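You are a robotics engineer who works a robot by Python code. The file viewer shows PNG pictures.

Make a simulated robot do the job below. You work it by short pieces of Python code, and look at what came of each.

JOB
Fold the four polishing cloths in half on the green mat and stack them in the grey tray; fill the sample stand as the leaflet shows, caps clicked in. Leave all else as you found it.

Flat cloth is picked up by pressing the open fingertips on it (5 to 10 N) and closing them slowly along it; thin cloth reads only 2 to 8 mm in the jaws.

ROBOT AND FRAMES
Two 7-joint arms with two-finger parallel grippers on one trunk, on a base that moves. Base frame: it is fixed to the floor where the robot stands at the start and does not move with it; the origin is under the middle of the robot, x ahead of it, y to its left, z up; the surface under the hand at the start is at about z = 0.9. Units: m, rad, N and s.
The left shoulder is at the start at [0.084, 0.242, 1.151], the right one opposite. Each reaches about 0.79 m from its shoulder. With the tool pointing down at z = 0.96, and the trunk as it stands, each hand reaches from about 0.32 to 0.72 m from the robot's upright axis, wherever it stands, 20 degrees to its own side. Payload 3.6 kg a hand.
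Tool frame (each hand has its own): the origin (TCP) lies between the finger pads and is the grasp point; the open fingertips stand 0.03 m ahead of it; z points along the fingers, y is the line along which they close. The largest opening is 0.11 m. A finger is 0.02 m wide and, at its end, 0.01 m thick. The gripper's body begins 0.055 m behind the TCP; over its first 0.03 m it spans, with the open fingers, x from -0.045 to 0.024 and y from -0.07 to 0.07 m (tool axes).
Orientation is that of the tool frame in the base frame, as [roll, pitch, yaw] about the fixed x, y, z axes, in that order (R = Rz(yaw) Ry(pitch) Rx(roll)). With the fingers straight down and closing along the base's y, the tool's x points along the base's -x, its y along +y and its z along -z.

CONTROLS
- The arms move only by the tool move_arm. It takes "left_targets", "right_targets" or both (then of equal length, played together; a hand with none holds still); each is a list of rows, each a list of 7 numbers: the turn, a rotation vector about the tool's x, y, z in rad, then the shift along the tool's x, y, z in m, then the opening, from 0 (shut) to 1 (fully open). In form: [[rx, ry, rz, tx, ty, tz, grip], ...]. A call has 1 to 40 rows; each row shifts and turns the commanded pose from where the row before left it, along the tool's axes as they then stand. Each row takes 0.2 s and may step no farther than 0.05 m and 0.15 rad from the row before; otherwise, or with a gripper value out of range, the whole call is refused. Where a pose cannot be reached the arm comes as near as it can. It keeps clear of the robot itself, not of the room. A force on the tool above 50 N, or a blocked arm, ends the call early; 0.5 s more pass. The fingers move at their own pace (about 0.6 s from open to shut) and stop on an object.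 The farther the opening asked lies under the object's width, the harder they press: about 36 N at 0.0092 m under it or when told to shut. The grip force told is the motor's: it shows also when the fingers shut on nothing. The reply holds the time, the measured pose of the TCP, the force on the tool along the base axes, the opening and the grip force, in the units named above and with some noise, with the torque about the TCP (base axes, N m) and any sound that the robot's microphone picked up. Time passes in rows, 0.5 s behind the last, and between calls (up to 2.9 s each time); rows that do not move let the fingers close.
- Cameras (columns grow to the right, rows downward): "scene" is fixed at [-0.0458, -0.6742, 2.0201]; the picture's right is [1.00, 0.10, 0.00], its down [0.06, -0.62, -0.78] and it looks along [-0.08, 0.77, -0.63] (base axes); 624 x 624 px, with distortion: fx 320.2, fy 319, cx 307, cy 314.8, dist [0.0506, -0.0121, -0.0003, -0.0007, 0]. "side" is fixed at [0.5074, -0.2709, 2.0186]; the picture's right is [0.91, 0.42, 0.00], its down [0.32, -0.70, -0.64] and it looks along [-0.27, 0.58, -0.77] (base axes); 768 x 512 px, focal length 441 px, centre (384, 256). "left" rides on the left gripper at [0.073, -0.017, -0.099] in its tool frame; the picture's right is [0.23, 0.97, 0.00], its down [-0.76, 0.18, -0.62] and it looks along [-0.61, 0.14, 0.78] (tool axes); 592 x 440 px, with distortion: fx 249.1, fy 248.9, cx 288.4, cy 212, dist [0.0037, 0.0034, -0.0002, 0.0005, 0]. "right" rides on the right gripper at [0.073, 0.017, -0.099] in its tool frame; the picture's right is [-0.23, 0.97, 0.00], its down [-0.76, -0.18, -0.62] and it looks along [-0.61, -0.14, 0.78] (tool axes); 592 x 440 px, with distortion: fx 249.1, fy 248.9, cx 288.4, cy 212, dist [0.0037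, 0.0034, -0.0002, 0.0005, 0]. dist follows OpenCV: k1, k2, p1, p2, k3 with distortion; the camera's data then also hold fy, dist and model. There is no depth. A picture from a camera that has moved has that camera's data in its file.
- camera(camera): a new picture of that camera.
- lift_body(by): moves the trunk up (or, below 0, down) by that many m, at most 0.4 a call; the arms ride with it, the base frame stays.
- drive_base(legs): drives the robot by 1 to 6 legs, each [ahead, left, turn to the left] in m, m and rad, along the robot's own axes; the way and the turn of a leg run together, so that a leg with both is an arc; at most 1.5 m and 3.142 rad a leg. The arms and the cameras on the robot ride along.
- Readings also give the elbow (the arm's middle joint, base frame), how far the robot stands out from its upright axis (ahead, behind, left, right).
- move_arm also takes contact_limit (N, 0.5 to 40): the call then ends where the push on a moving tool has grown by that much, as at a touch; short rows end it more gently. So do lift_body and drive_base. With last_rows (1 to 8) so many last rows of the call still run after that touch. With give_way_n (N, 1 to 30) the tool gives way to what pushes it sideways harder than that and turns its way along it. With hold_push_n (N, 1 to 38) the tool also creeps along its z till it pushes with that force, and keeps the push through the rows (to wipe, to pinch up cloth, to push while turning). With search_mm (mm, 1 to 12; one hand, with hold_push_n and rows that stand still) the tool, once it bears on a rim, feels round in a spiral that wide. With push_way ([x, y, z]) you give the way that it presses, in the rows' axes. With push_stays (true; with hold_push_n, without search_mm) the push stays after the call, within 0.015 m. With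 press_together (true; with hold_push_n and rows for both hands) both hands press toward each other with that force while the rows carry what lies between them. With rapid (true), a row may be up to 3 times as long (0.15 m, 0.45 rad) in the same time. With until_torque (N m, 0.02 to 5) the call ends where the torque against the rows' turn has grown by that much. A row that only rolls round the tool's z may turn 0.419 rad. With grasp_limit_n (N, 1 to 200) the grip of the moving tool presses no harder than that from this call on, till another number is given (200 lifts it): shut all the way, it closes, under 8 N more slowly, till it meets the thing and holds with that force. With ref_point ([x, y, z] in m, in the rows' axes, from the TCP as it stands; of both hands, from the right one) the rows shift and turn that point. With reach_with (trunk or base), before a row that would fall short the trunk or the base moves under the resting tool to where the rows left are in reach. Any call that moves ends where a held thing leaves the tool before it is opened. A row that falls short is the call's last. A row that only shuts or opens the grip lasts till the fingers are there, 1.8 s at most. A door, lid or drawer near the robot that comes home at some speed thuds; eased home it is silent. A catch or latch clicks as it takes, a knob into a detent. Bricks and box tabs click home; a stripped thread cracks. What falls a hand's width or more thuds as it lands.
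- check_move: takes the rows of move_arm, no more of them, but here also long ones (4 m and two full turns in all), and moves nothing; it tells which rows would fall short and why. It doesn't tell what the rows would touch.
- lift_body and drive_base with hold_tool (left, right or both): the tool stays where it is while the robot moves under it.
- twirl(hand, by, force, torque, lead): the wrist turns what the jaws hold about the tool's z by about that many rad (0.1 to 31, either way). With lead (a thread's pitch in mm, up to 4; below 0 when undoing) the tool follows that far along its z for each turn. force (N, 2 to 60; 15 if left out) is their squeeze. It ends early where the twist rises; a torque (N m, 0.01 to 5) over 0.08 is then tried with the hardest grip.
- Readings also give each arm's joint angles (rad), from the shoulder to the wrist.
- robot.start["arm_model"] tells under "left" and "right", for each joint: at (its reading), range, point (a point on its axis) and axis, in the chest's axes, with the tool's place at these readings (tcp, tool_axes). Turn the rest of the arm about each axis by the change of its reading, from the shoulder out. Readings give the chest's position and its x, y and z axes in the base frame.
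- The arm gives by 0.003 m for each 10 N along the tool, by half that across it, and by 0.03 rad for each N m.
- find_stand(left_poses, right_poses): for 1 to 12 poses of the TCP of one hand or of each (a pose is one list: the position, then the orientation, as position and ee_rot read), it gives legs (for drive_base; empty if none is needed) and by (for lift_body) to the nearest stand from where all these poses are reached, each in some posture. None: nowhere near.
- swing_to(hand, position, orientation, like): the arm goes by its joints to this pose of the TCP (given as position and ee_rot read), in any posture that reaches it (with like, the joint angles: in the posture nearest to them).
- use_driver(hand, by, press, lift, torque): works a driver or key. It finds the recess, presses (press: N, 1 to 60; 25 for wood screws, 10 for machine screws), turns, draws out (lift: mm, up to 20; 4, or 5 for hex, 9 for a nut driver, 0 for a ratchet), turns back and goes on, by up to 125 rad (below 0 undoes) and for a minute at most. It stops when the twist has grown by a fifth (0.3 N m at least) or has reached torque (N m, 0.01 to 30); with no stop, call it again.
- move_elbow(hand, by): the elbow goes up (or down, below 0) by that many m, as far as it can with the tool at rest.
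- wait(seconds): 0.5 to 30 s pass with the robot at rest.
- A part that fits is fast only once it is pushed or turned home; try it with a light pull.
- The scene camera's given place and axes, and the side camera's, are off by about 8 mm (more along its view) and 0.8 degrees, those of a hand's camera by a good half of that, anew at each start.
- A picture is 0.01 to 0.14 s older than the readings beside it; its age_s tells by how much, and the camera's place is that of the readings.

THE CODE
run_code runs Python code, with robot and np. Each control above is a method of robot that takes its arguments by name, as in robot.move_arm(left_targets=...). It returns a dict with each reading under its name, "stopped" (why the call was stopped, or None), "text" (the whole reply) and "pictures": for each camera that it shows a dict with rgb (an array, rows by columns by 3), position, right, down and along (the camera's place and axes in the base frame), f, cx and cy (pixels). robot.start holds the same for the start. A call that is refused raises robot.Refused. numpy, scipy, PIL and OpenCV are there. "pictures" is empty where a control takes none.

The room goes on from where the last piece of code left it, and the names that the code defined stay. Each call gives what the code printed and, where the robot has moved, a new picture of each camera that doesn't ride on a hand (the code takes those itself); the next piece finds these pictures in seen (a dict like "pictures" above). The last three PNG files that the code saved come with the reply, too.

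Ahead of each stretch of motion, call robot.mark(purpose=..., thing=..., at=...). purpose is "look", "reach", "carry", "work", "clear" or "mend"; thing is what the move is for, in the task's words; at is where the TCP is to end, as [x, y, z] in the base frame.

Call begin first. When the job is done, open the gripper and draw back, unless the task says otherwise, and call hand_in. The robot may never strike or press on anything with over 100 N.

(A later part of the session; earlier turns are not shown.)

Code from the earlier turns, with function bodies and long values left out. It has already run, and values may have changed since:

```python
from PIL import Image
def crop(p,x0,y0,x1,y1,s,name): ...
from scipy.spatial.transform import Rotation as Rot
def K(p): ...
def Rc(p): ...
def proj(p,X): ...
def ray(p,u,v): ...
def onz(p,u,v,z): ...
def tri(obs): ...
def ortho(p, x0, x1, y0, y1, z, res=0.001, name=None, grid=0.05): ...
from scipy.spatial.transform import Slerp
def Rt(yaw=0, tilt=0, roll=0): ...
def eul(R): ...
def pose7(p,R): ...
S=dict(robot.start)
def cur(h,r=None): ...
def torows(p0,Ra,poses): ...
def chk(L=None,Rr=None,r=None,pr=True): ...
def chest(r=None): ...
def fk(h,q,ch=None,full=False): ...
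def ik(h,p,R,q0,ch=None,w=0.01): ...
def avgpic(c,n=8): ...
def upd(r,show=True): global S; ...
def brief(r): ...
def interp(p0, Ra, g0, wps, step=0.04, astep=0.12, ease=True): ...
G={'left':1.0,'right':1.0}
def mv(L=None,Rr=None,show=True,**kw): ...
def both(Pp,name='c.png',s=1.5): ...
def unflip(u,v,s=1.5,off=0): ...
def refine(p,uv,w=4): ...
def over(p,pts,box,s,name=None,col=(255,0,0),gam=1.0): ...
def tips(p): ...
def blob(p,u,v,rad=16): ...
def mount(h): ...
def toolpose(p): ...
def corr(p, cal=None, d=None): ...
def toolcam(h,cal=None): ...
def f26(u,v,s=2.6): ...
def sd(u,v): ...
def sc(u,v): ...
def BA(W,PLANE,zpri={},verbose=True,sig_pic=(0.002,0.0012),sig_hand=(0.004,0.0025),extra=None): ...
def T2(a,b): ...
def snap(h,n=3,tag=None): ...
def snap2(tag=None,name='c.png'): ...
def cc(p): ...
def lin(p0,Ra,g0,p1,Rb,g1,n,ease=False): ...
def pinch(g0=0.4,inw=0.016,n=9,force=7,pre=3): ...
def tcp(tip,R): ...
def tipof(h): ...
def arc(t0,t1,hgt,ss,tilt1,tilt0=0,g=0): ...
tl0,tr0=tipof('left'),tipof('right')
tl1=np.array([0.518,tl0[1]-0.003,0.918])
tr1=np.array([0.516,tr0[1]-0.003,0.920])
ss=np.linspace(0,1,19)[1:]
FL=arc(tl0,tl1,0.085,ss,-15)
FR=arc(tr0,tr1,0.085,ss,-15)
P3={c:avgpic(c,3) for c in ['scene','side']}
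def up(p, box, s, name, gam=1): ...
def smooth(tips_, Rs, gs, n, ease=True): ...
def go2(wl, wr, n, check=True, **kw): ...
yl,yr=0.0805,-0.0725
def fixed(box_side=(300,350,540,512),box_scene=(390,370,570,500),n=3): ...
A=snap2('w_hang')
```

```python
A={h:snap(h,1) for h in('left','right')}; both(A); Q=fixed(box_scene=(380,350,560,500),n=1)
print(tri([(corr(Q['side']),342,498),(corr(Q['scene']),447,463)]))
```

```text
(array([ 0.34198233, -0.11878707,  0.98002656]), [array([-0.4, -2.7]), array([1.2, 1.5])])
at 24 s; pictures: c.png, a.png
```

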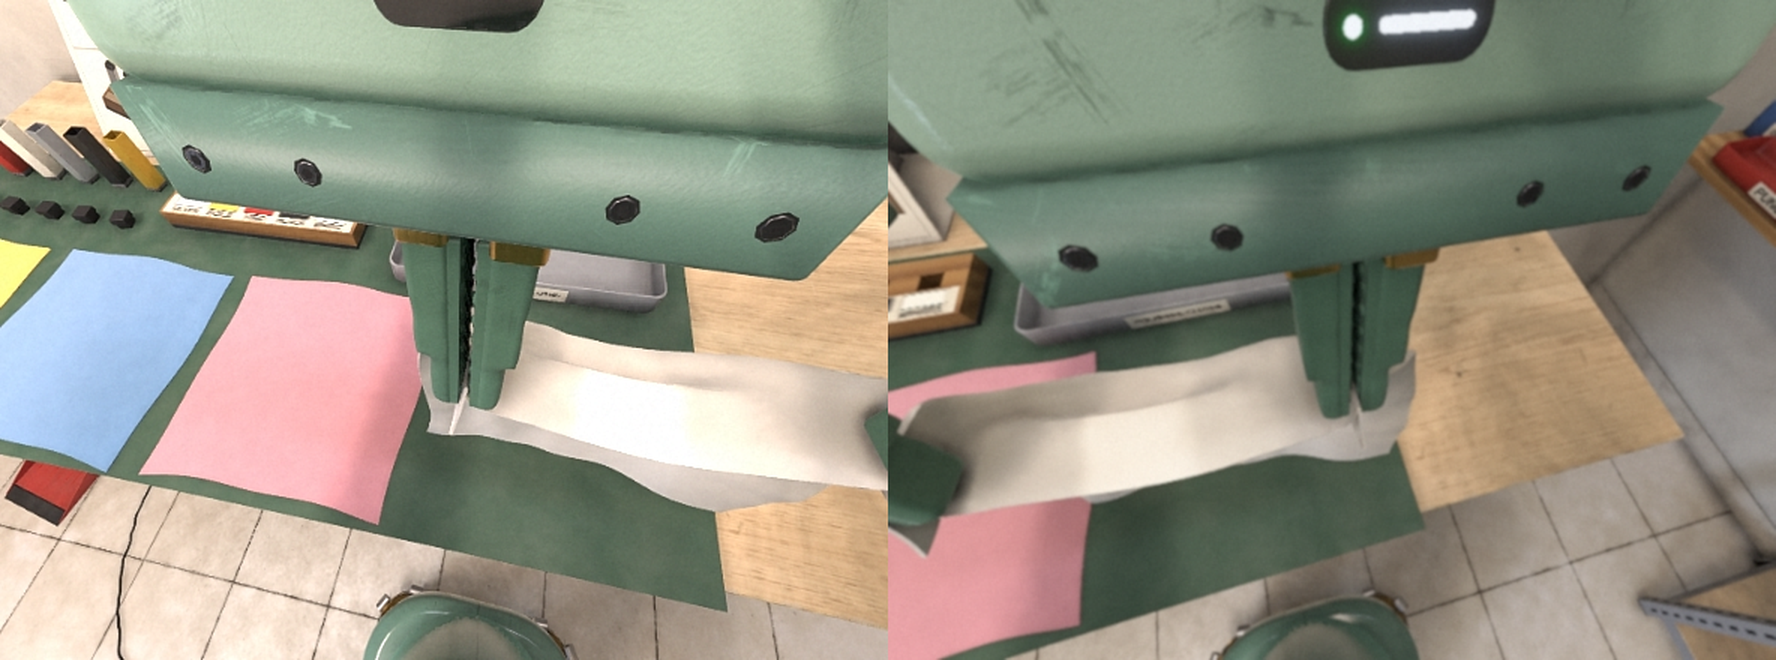

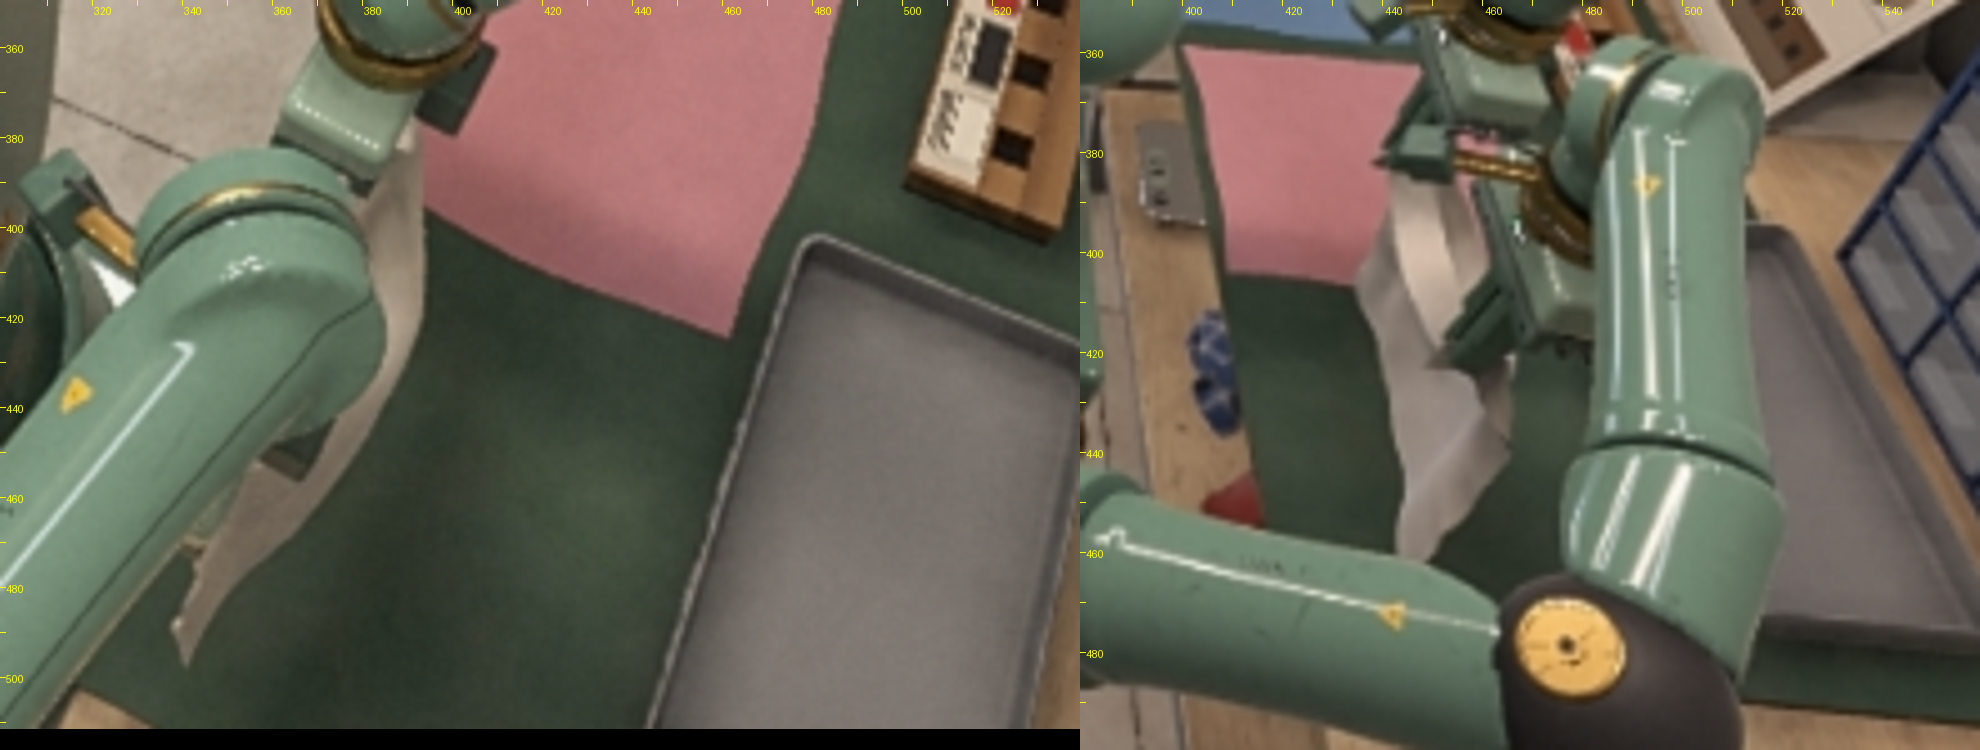

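```python
cl,cr=cc(A['left']),cc(A['right']);cs=corr(Q['scene']);cd=corr(Q['side'])
print('BL',tri([(cl,*unflip(428,432)),(cs,435,407)]))
print('BR',tri([(cl,*unflip(716,512)),(cr,*unflip(1390,456,off=888))]))
print('BR',tri([(cd,338,488),(cr,*unflip(1390,456,off=888))]))
print('side bend R',tri([(cd,341,497),(cr,*unflip(1415,352,off=888))]))
print('bend R',tri([(cs,465.5,441),(cr,*unflip(1415,352,off=888))]))
print('bend R',tri([(cs,465.5,441),(cd,341,497)]))
up(A['left'],(240,190,592,370),4.5,'a.png',1.5);up(A['right'],(0,200,400,380),4.5,'b.png',1.5);
```

```text
BL (array([0.35575926, 0.12375916, 0.94611895]), [array([-0.3,  0.7]), array([-0.3, -0. ])])
BR (array([ 0.33756867, -0.1223562 ,  0.94391927]), [array([-0.3, -2.1]), array([0.6, 1.7])])
BR (array([ 0.32902824, -0.11227487,  0.98993079]), [array([-0.6,  0.2]), array([0.9, 0.6])])
side bend R (array([ 0.36447511, -0.13185658,  1.08722222]), [array([ 3.9, -1.8]), array([-7.8, -3.7])])
bend R (array([ 0.3567072 , -0.11468918,  1.11810122]), [array([-0.1,  0. ]), array([0.1, 0.4])])
bend R (array([ 0.35805999, -0.13381683,  1.13053973]), [array([3.5, 4. ]), array([-1.2, -7.8])])
at 24 s; pictures: a.png, b.png
```

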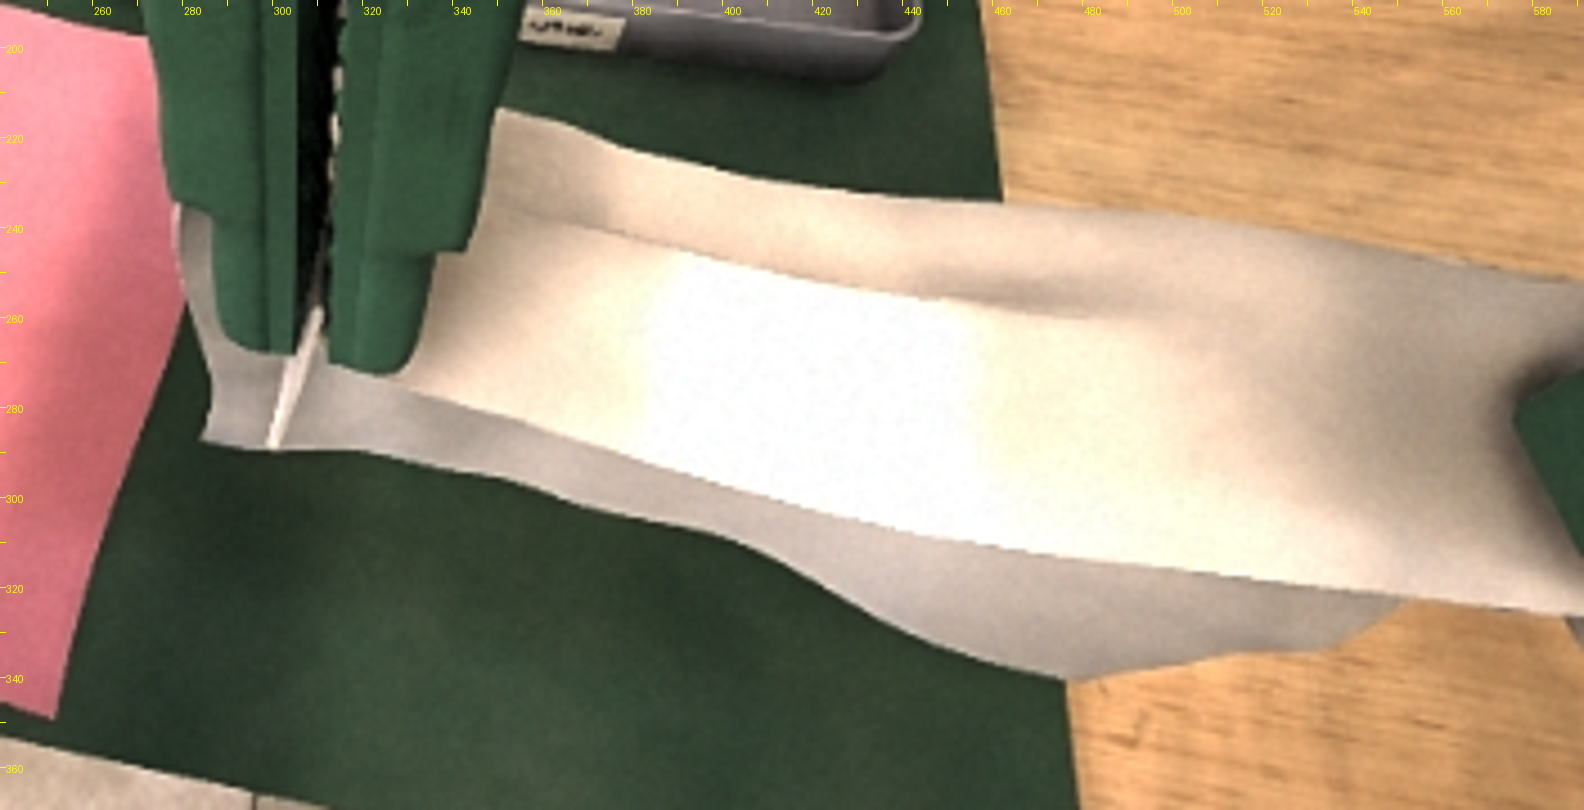

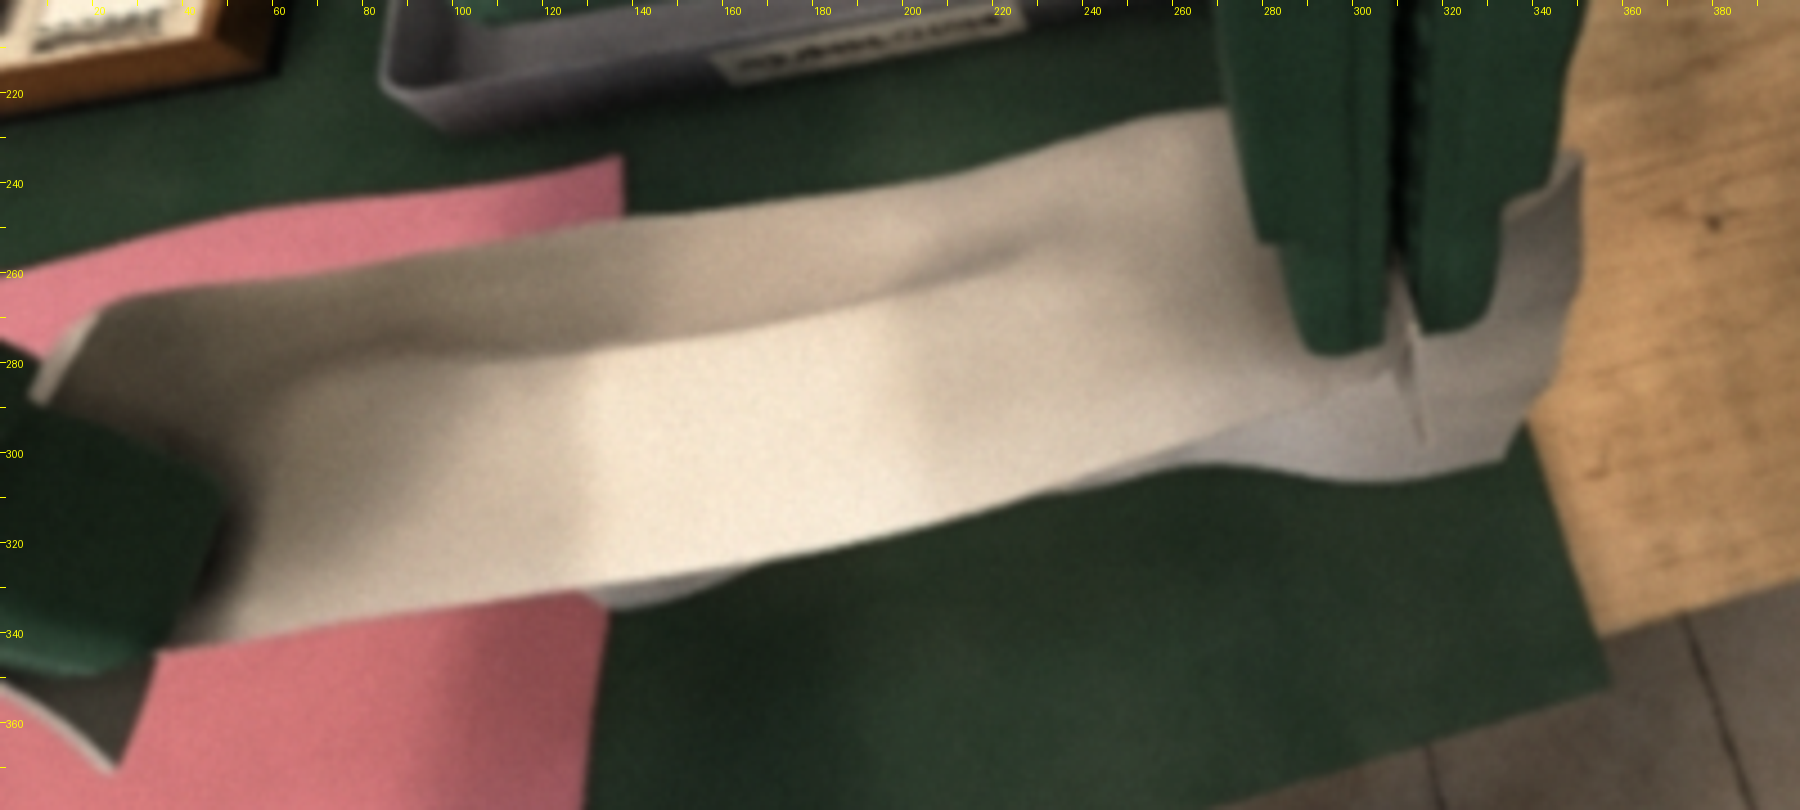

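```python
wp=[(0.345,1.116,-10),(0.385,1.082,-10),(0.44,1.025,-8),(0.462,0.995,-6),(0.45,0.972,-4),(0.405,0.937,0)]
robot.mark(purpose='work',thing='white polishing cloth',at=[0.405,yl,0.967])
r=go2([([x,yl,z],Rt(0,t),0) for x,z,t in wp],[([x-0.002,yr,z+0.002],Rt(0,t),0) for x,z,t in wp],20)
def look(tag,z=0.91,box=(0.30,0.60,-0.17,0.19),n=1,res=0.0005,**k):
    A={h:snap(h,n,tag) for h in('left','right')}; both(A)
    ims=[]
    for h in A:
        ortho(cc(A[h]),*box,z,res,'/tmp/t.png'); ims.append(np.array(Image.open('/tmp/t.png')))
    Image.fromarray(np.hstack(ims)).save('b.png')
    return A,fixed(n=n,**k)
A,Q=look('w_drape')
```

```text
t=28.4 stop=None base=[-0.0429, 0.0282, -0.0]
 l p=[0.4049, 0.0805, 0.9674] rot=[-3.138, -0.003, -3.141] F=[0.1, 0.0, 0.1] op=0.0024 gf=36.0
 r p=[0.4031, -0.0722, 0.9695] rot=[-3.136, -0.002, -3.136] F=[0.0, -0.2, -0.2] op=0.0024 gf=35.9 {"left joints allow a turn about the tool's z of": [0.873, -5.76], "right joints allow a turn about the tool's z of": [5.76, -0.698]}
at 29 s; pictures: scene, side, t.png, b.png, a.png
```

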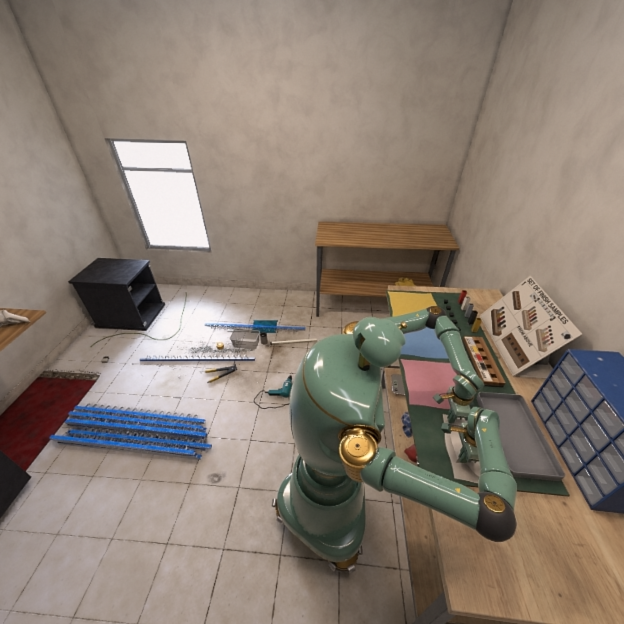

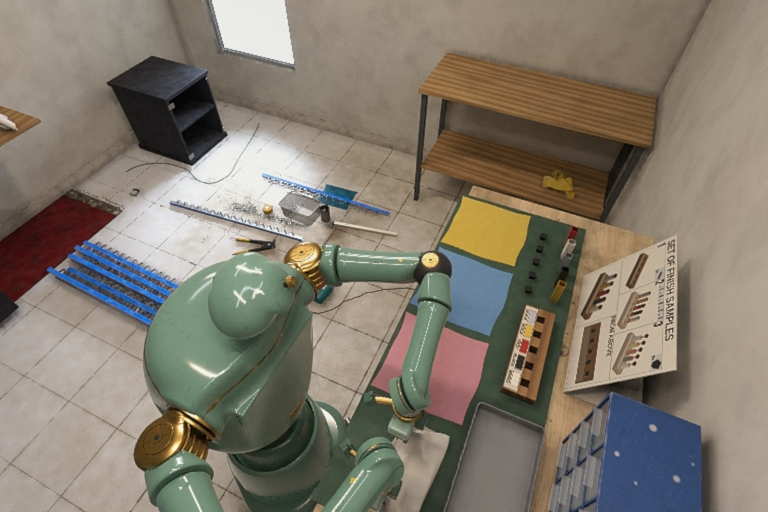

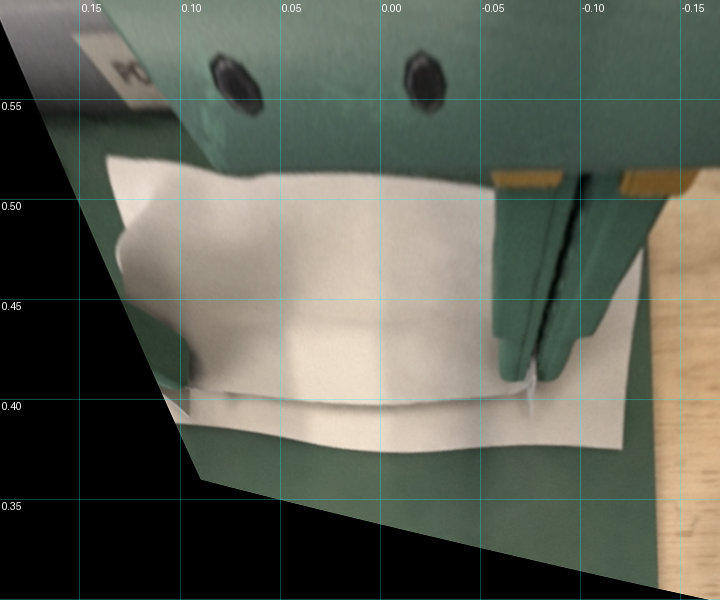

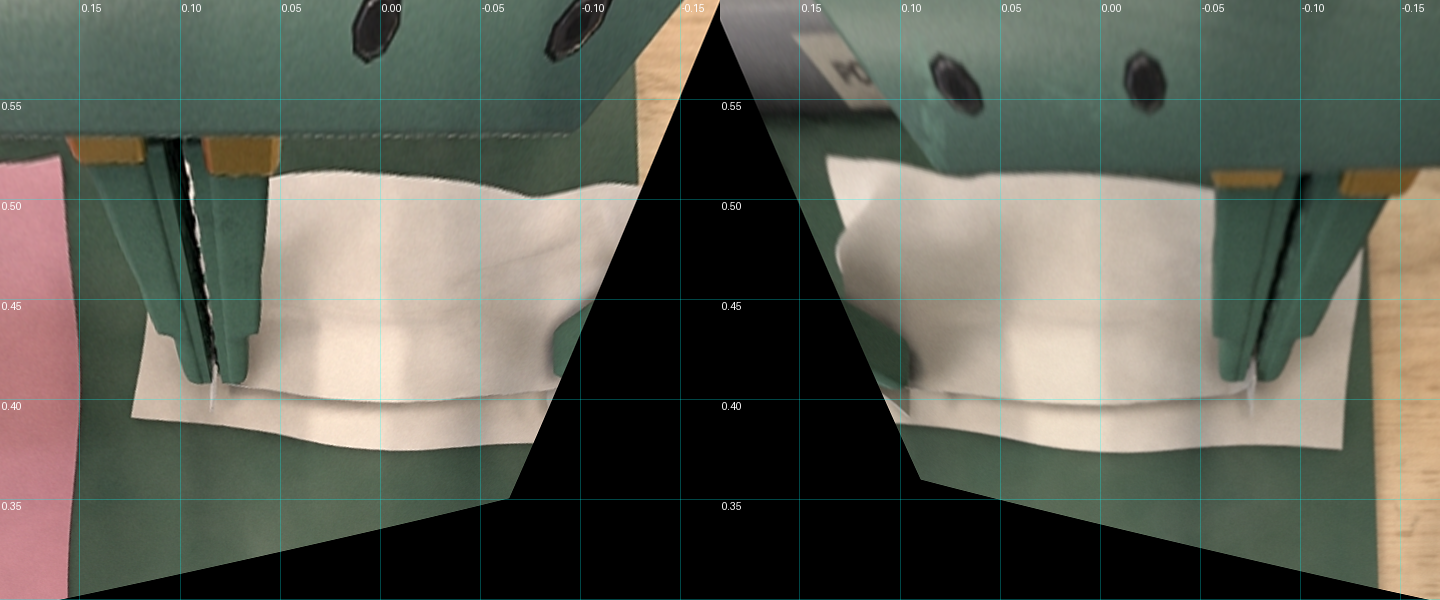

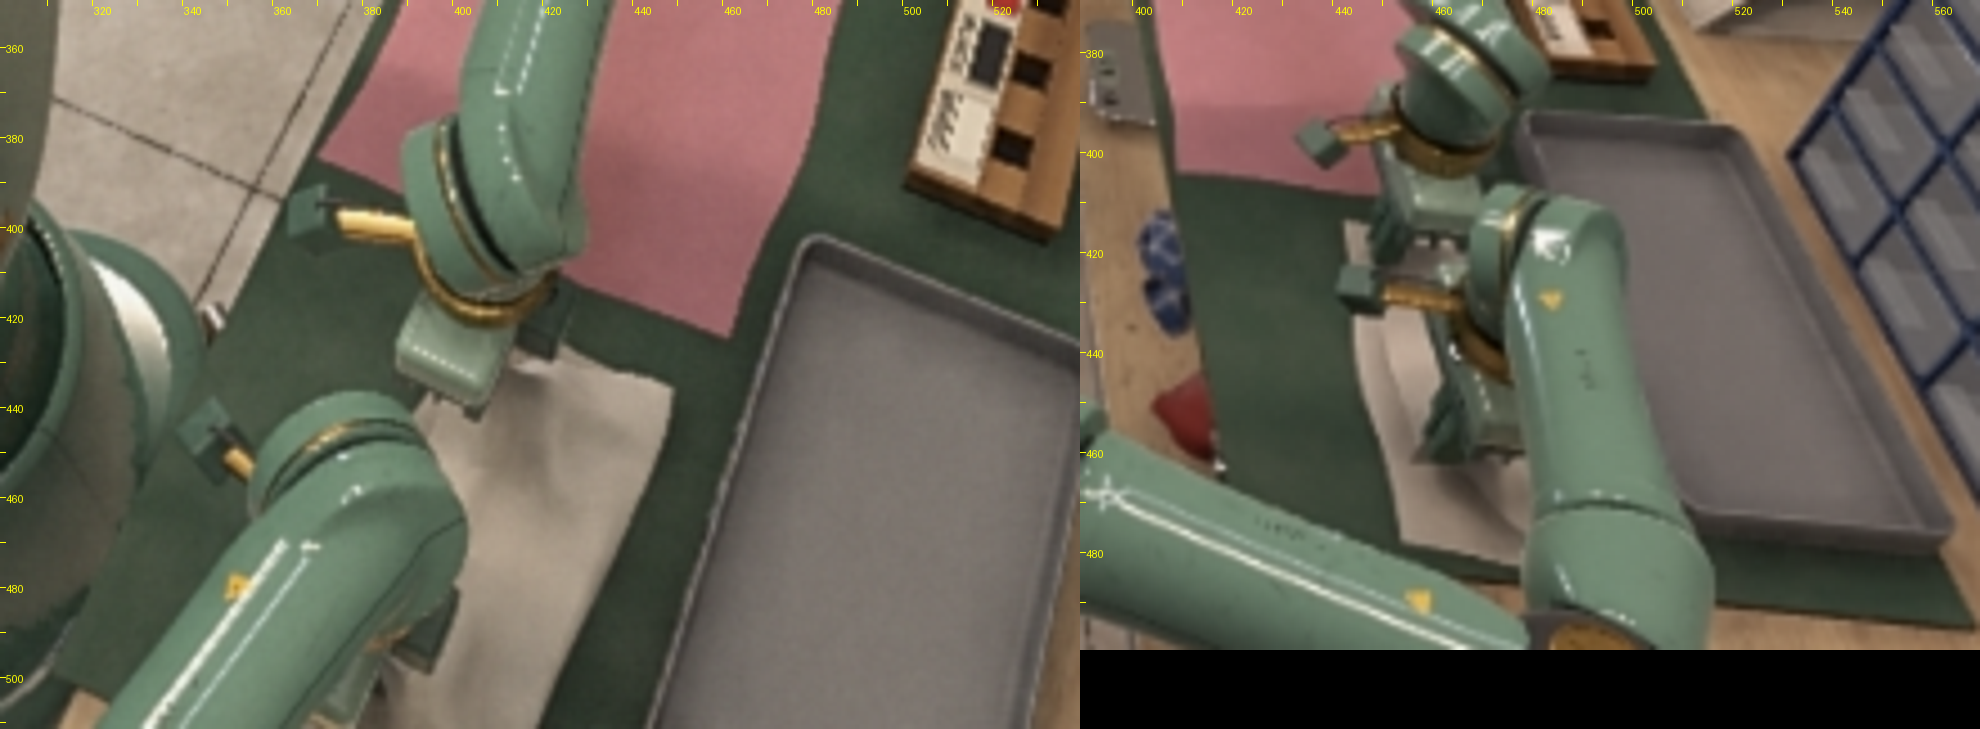

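```python
cs=corr(Q['scene']);cd=corr(Q['side'])
for h,a,b in[('left',(368.5,398),(437.3,398)),('right',(345,447),(445.5,427))]:
    X,res=tri([(cd,*a),(cs,*b)]); p,R=cur(h); print(h,np.round(R.T@(X-p),3),res)
robot.mark(purpose='work',thing='white polishing cloth',at=[0.396,yl,0.951])
L=lin(*cur('left'),0,[0.396,yl+0.001,0.951],Rt(),0,3);Rr=lin(*cur('right'),0,[0.388,yr+0.001,0.953],Rt(),0,3)
L+=lin(L[-1][0],Rt(),0,L[-1][0]+[0,0.02,0],Rt(),0.4,5);Rr+=lin(Rr[-1][0],Rt(),0,Rr[-1][0]+[0,-0.02,0],Rt(),0.4,5)
r=mv(L,Rr)
robot.mark(purpose='clear',thing='white polishing cloth',at=[0.41,0.11,1.0])
r=go2([([0.397,0.104,0.945],Rt(),0.4),([0.415,0.112,0.975],Rt(),0.4)],[([0.389,-0.094,0.947],Rt(),0.4),([0.41,-0.102,0.977],Rt(),0.4)],4)
def look(tag,z=0.91,box=(0.30,0.60,-0.17,0.19),n=1,res=0.0005,**k):
    A={h:snap(h,n,tag) for h in('left','right')}
    ims=[]
    for h in A:
        ortho(cc(A[h]),*box,z,res,'/tmp/t.jpg'); ims.append(np.array(Image.open('/tmp/t.jpg')))
    Image.fromarray(np.hstack(ims)).save('b.png'); Q=fixed(n=n,**k); both(A)
    return A,Q
A,Q=look('w_rel')
```

```text
left [ 0.086 -0.024 -0.119] [array([-0. , -0.1]), array([0. , 0.1])]
right [ 0.081  0.018 -0.117] [array([-0.1, -0.3]), array([0.1, 0.2])]
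t=30.8 stop=None base=[-0.0429, 0.0282, -0.0]
 l p=[0.3961, 0.1016, 0.951] rot=[-3.138, 0.003, -3.141] F=[0.1, -0.1, 0.1] op=0.0444 gf=0.1
 r p=[0.3883, -0.0914, 0.9525] rot=[3.136, 0.002, 3.138] F=[-0.3, 0.0, 0.0] op=0.0441 gf=0.1 {"left joints allow a turn about the tool's z of": [0.873, -5.76], "right joints allow a turn about the tool's z of": [5.76, -0.873]}
t=32.1 stop=None base=[-0.0429, 0.0282, -0.0]
 l p=[0.4141, 0.1109, 1.0058] rot=[3.138, 0.002, 3.141] F=[0.1, -0.1, 0.1] op=0.0444 gf=0.0
 r p=[0.4097, -0.1021, 1.0076] rot=[3.138, 0.002, 3.138] F=[-0.3, 0.0, -0.2] op=0.0441 gf=0.2 {"left joints allow a turn about the tool's z of": [0.698, -5.76], "right joints allow a turn about the tool's z of": [5.934, -0.524]}
at 32 s; pictures: scene, side, b.png, a.png, c.png
```

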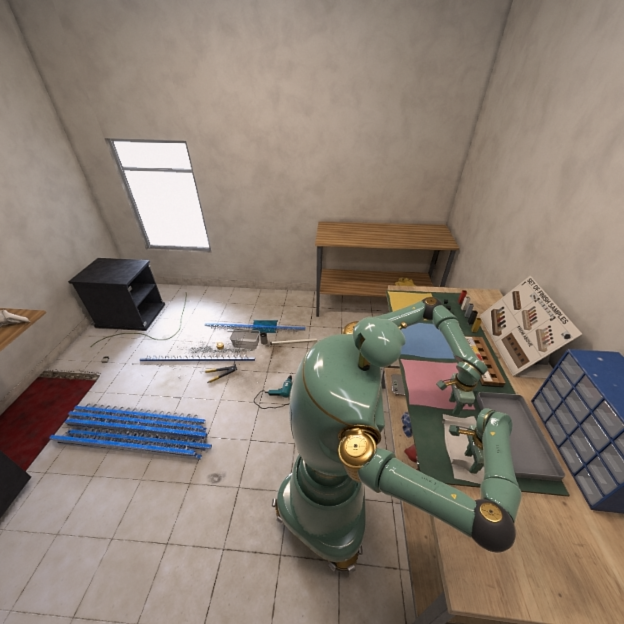

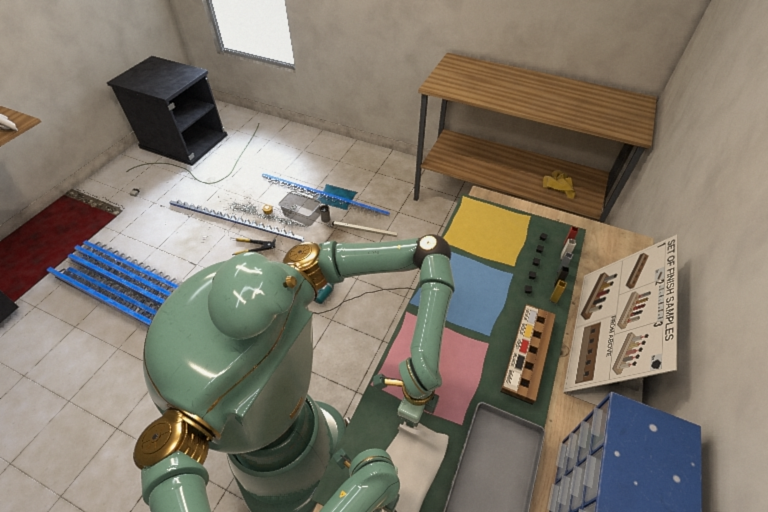

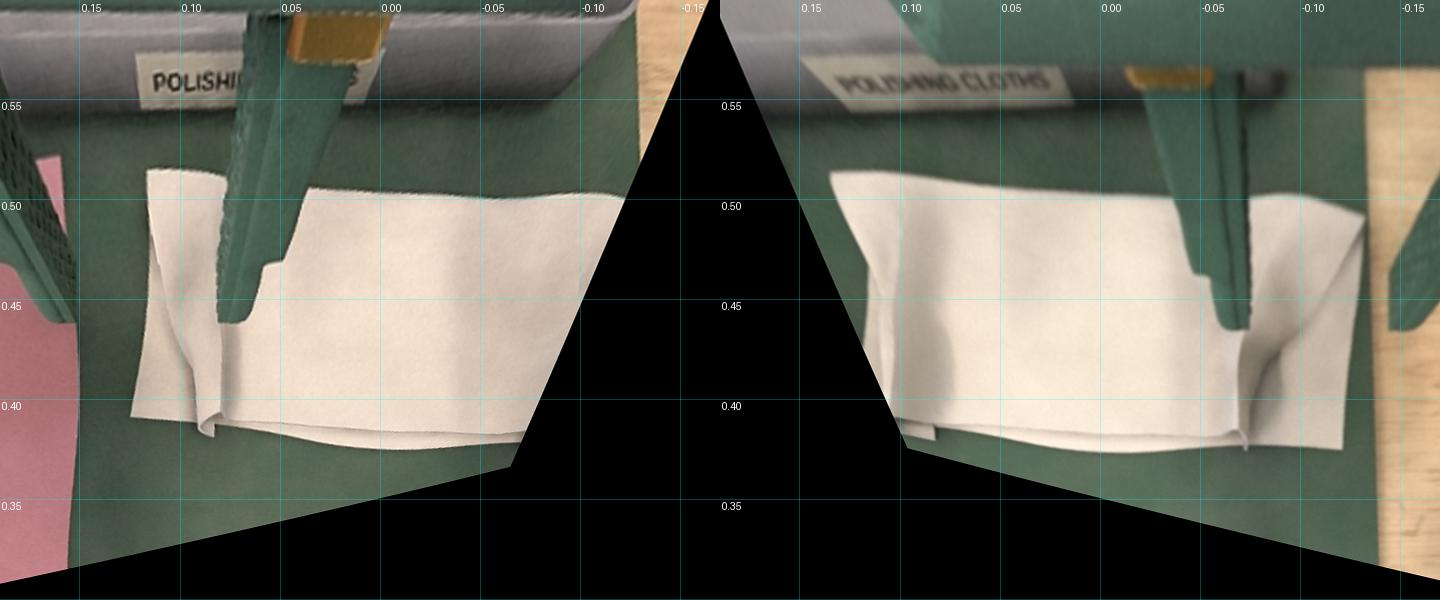

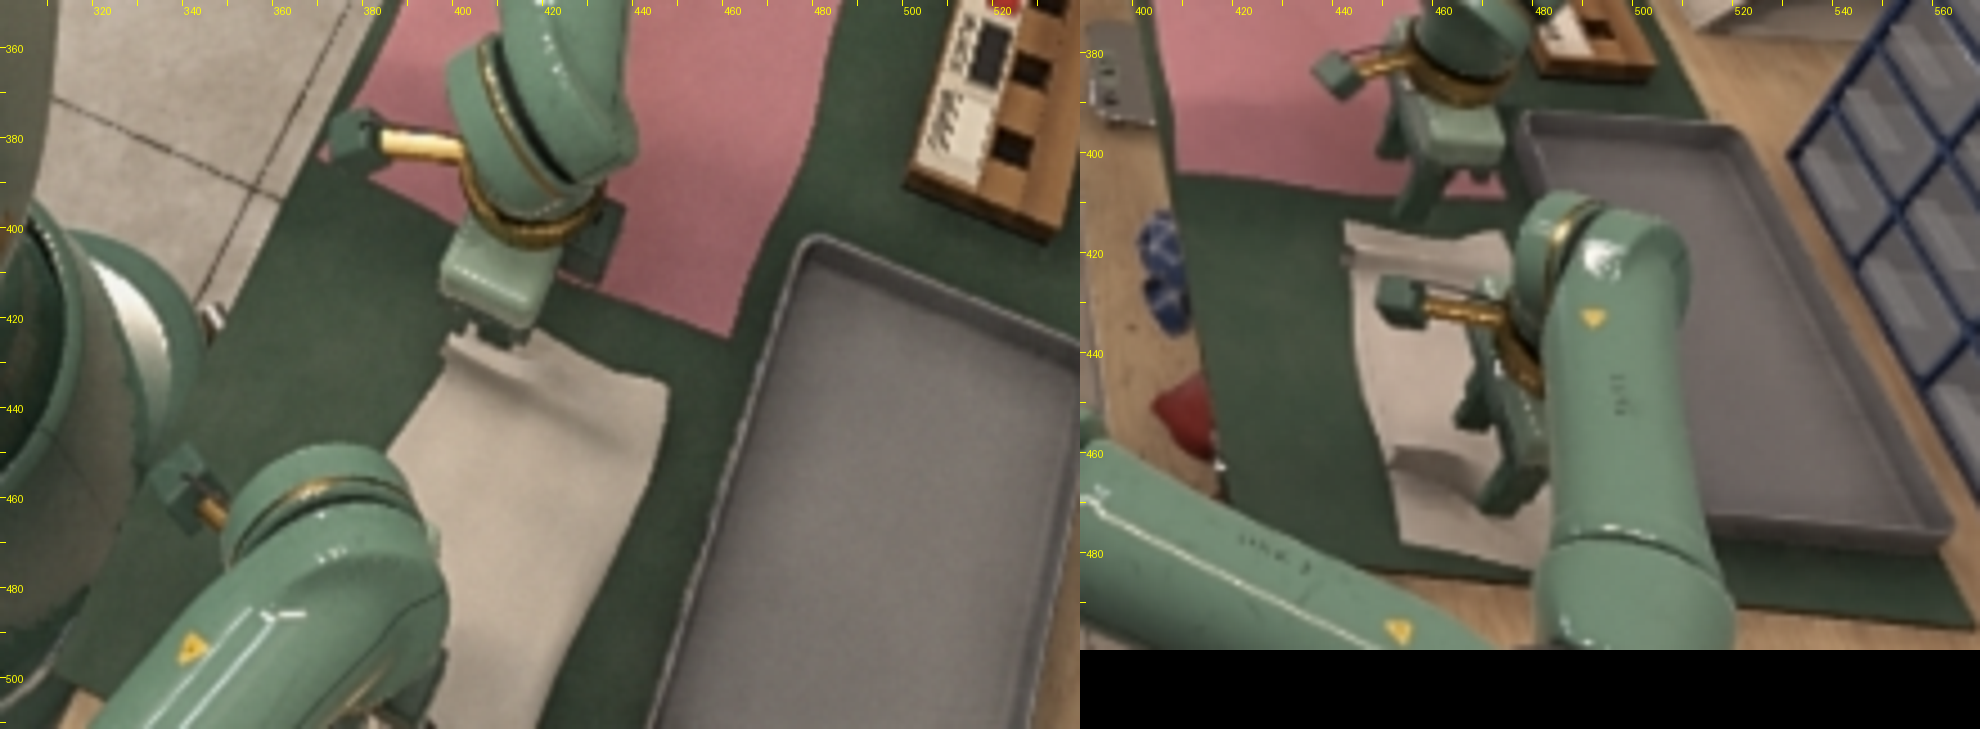

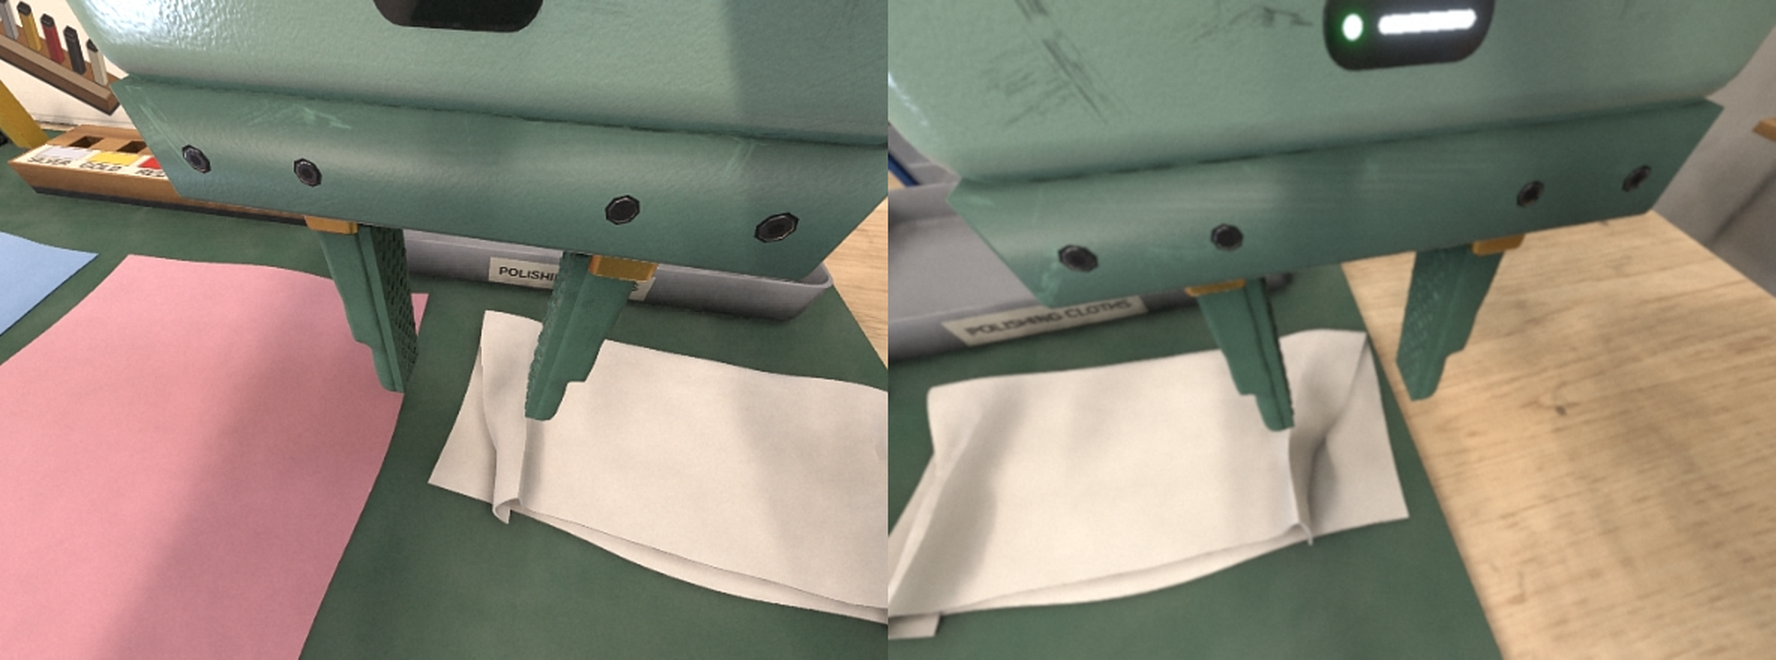

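```python
ortho(corr(Q['side']),0.33,0.57,-0.15,0.18,0.915,0.0004,'a.png')
def RR(h,tilt=0,yaw=0): return Rot.from_euler('z',yaw,degrees=True).as_matrix()@Rot.from_euler('y',-tilt,degrees=True).as_matrix()@Rt(-90 if h=='left' else 90)
def turnpath(h,tipend,n=34):
    s=1 if h=='left' else -1; t0=tipof(h); out=[]
    from scipy.interpolate import PchipInterpolator as PI
    yc=0.0
    sp=PI([0,.25,.5,.8,1],[t0,[0.45,yc+s*0.135,0.99],[0.47,yc+s*0.125,0.99],[0.49,yc+s*0.095,0.965],tipend])
    for i in range(1,n+1):
        u=i/n; R=Rt(s*270*u); out.append((tcp(sp(u),R),R,0.4-0.1*u))
    return out
TL=turnpath('left',[0.493,0.068,0.94]);TR=turnpath('right',[0.488,-0.078,0.94])
ex=lambda h,y:[(tcp([x,y+dy,z],RR(h,t)),RR(h,t),0) for x,dy,z,t in[(0.48,0,0.91,0),(0.48,0,1.08,5),(0.69,0.065,1.06,28),(0.585,0.065,0.92,20),(0.40,0,1.05,0),(0.33,0,0.91,10)]]
o=chk(TL+ex('left',0.068),TR+ex('right',-0.078))
```

```text
every row is in reach
at 32 s; pictures: scene, side, a.png
```

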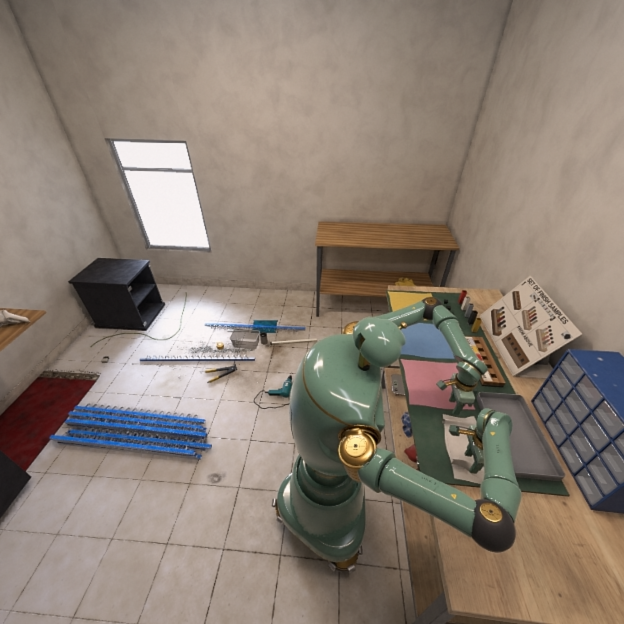

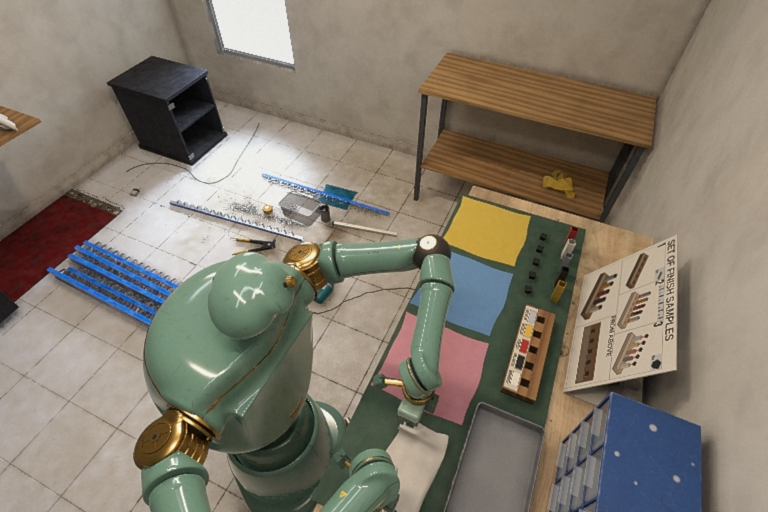

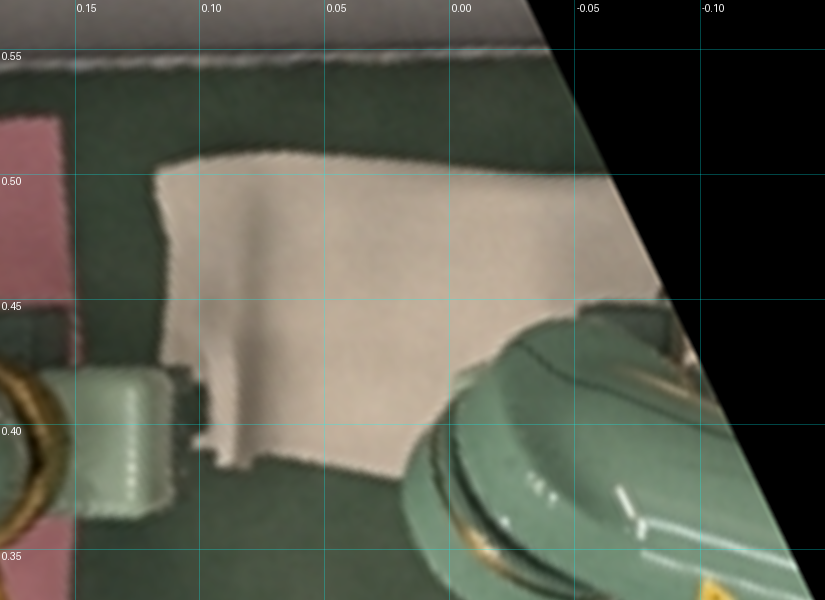

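```python
TL=turnpath('left',[0.503,0.070,0.935]);TR=turnpath('right',[0.491,-0.078,0.937])
robot.mark(purpose='reach',thing='white polishing cloth',at=TL[-1][0].tolist())
r=mv(TL,TR); print(r['left_joint angles'],r['right_joint angles'])
def both(Pp,name='c.png',s=1.5):
    im=np.hstack([Pp['left']['rgb'][::-1,::-1],Pp['right']['rgb'][::-1,::-1]]); Image.fromarray(im).resize((int(im.shape[1]*s),int(im.shape[0]*s)),Image.LANCZOS).save(name)
A,Q=look('w_cr')
```

```text
t=40.1 stop=None base=[-0.0429, 0.0282, -0.0]
 l p=[0.5031, 0.0701, 0.9643] rot=[-3.138, -0.004, 1.566] F=[0.2, -0.1, 0.2] op=0.0325 gf=0.1
 r p=[0.4909, -0.0776, 0.9671] rot=[3.138, -0.005, -1.569] F=[-0.3, 0.1, 0.0] op=0.0318 gf=0.1 {"left joints allow a turn about the tool's z of": [5.061, -1.222], "right joints allow a turn about the tool's z of": [1.222, -5.061]}
[1.606, 0.222, -1.344, 1.363, -2.498, 2.154, 1.929] [1.588, 0.431, -1.326, 1.557, -2.485, 2.18, 1.899]
at 40 s; pictures: scene, side, b.png, a.png, c.png
```

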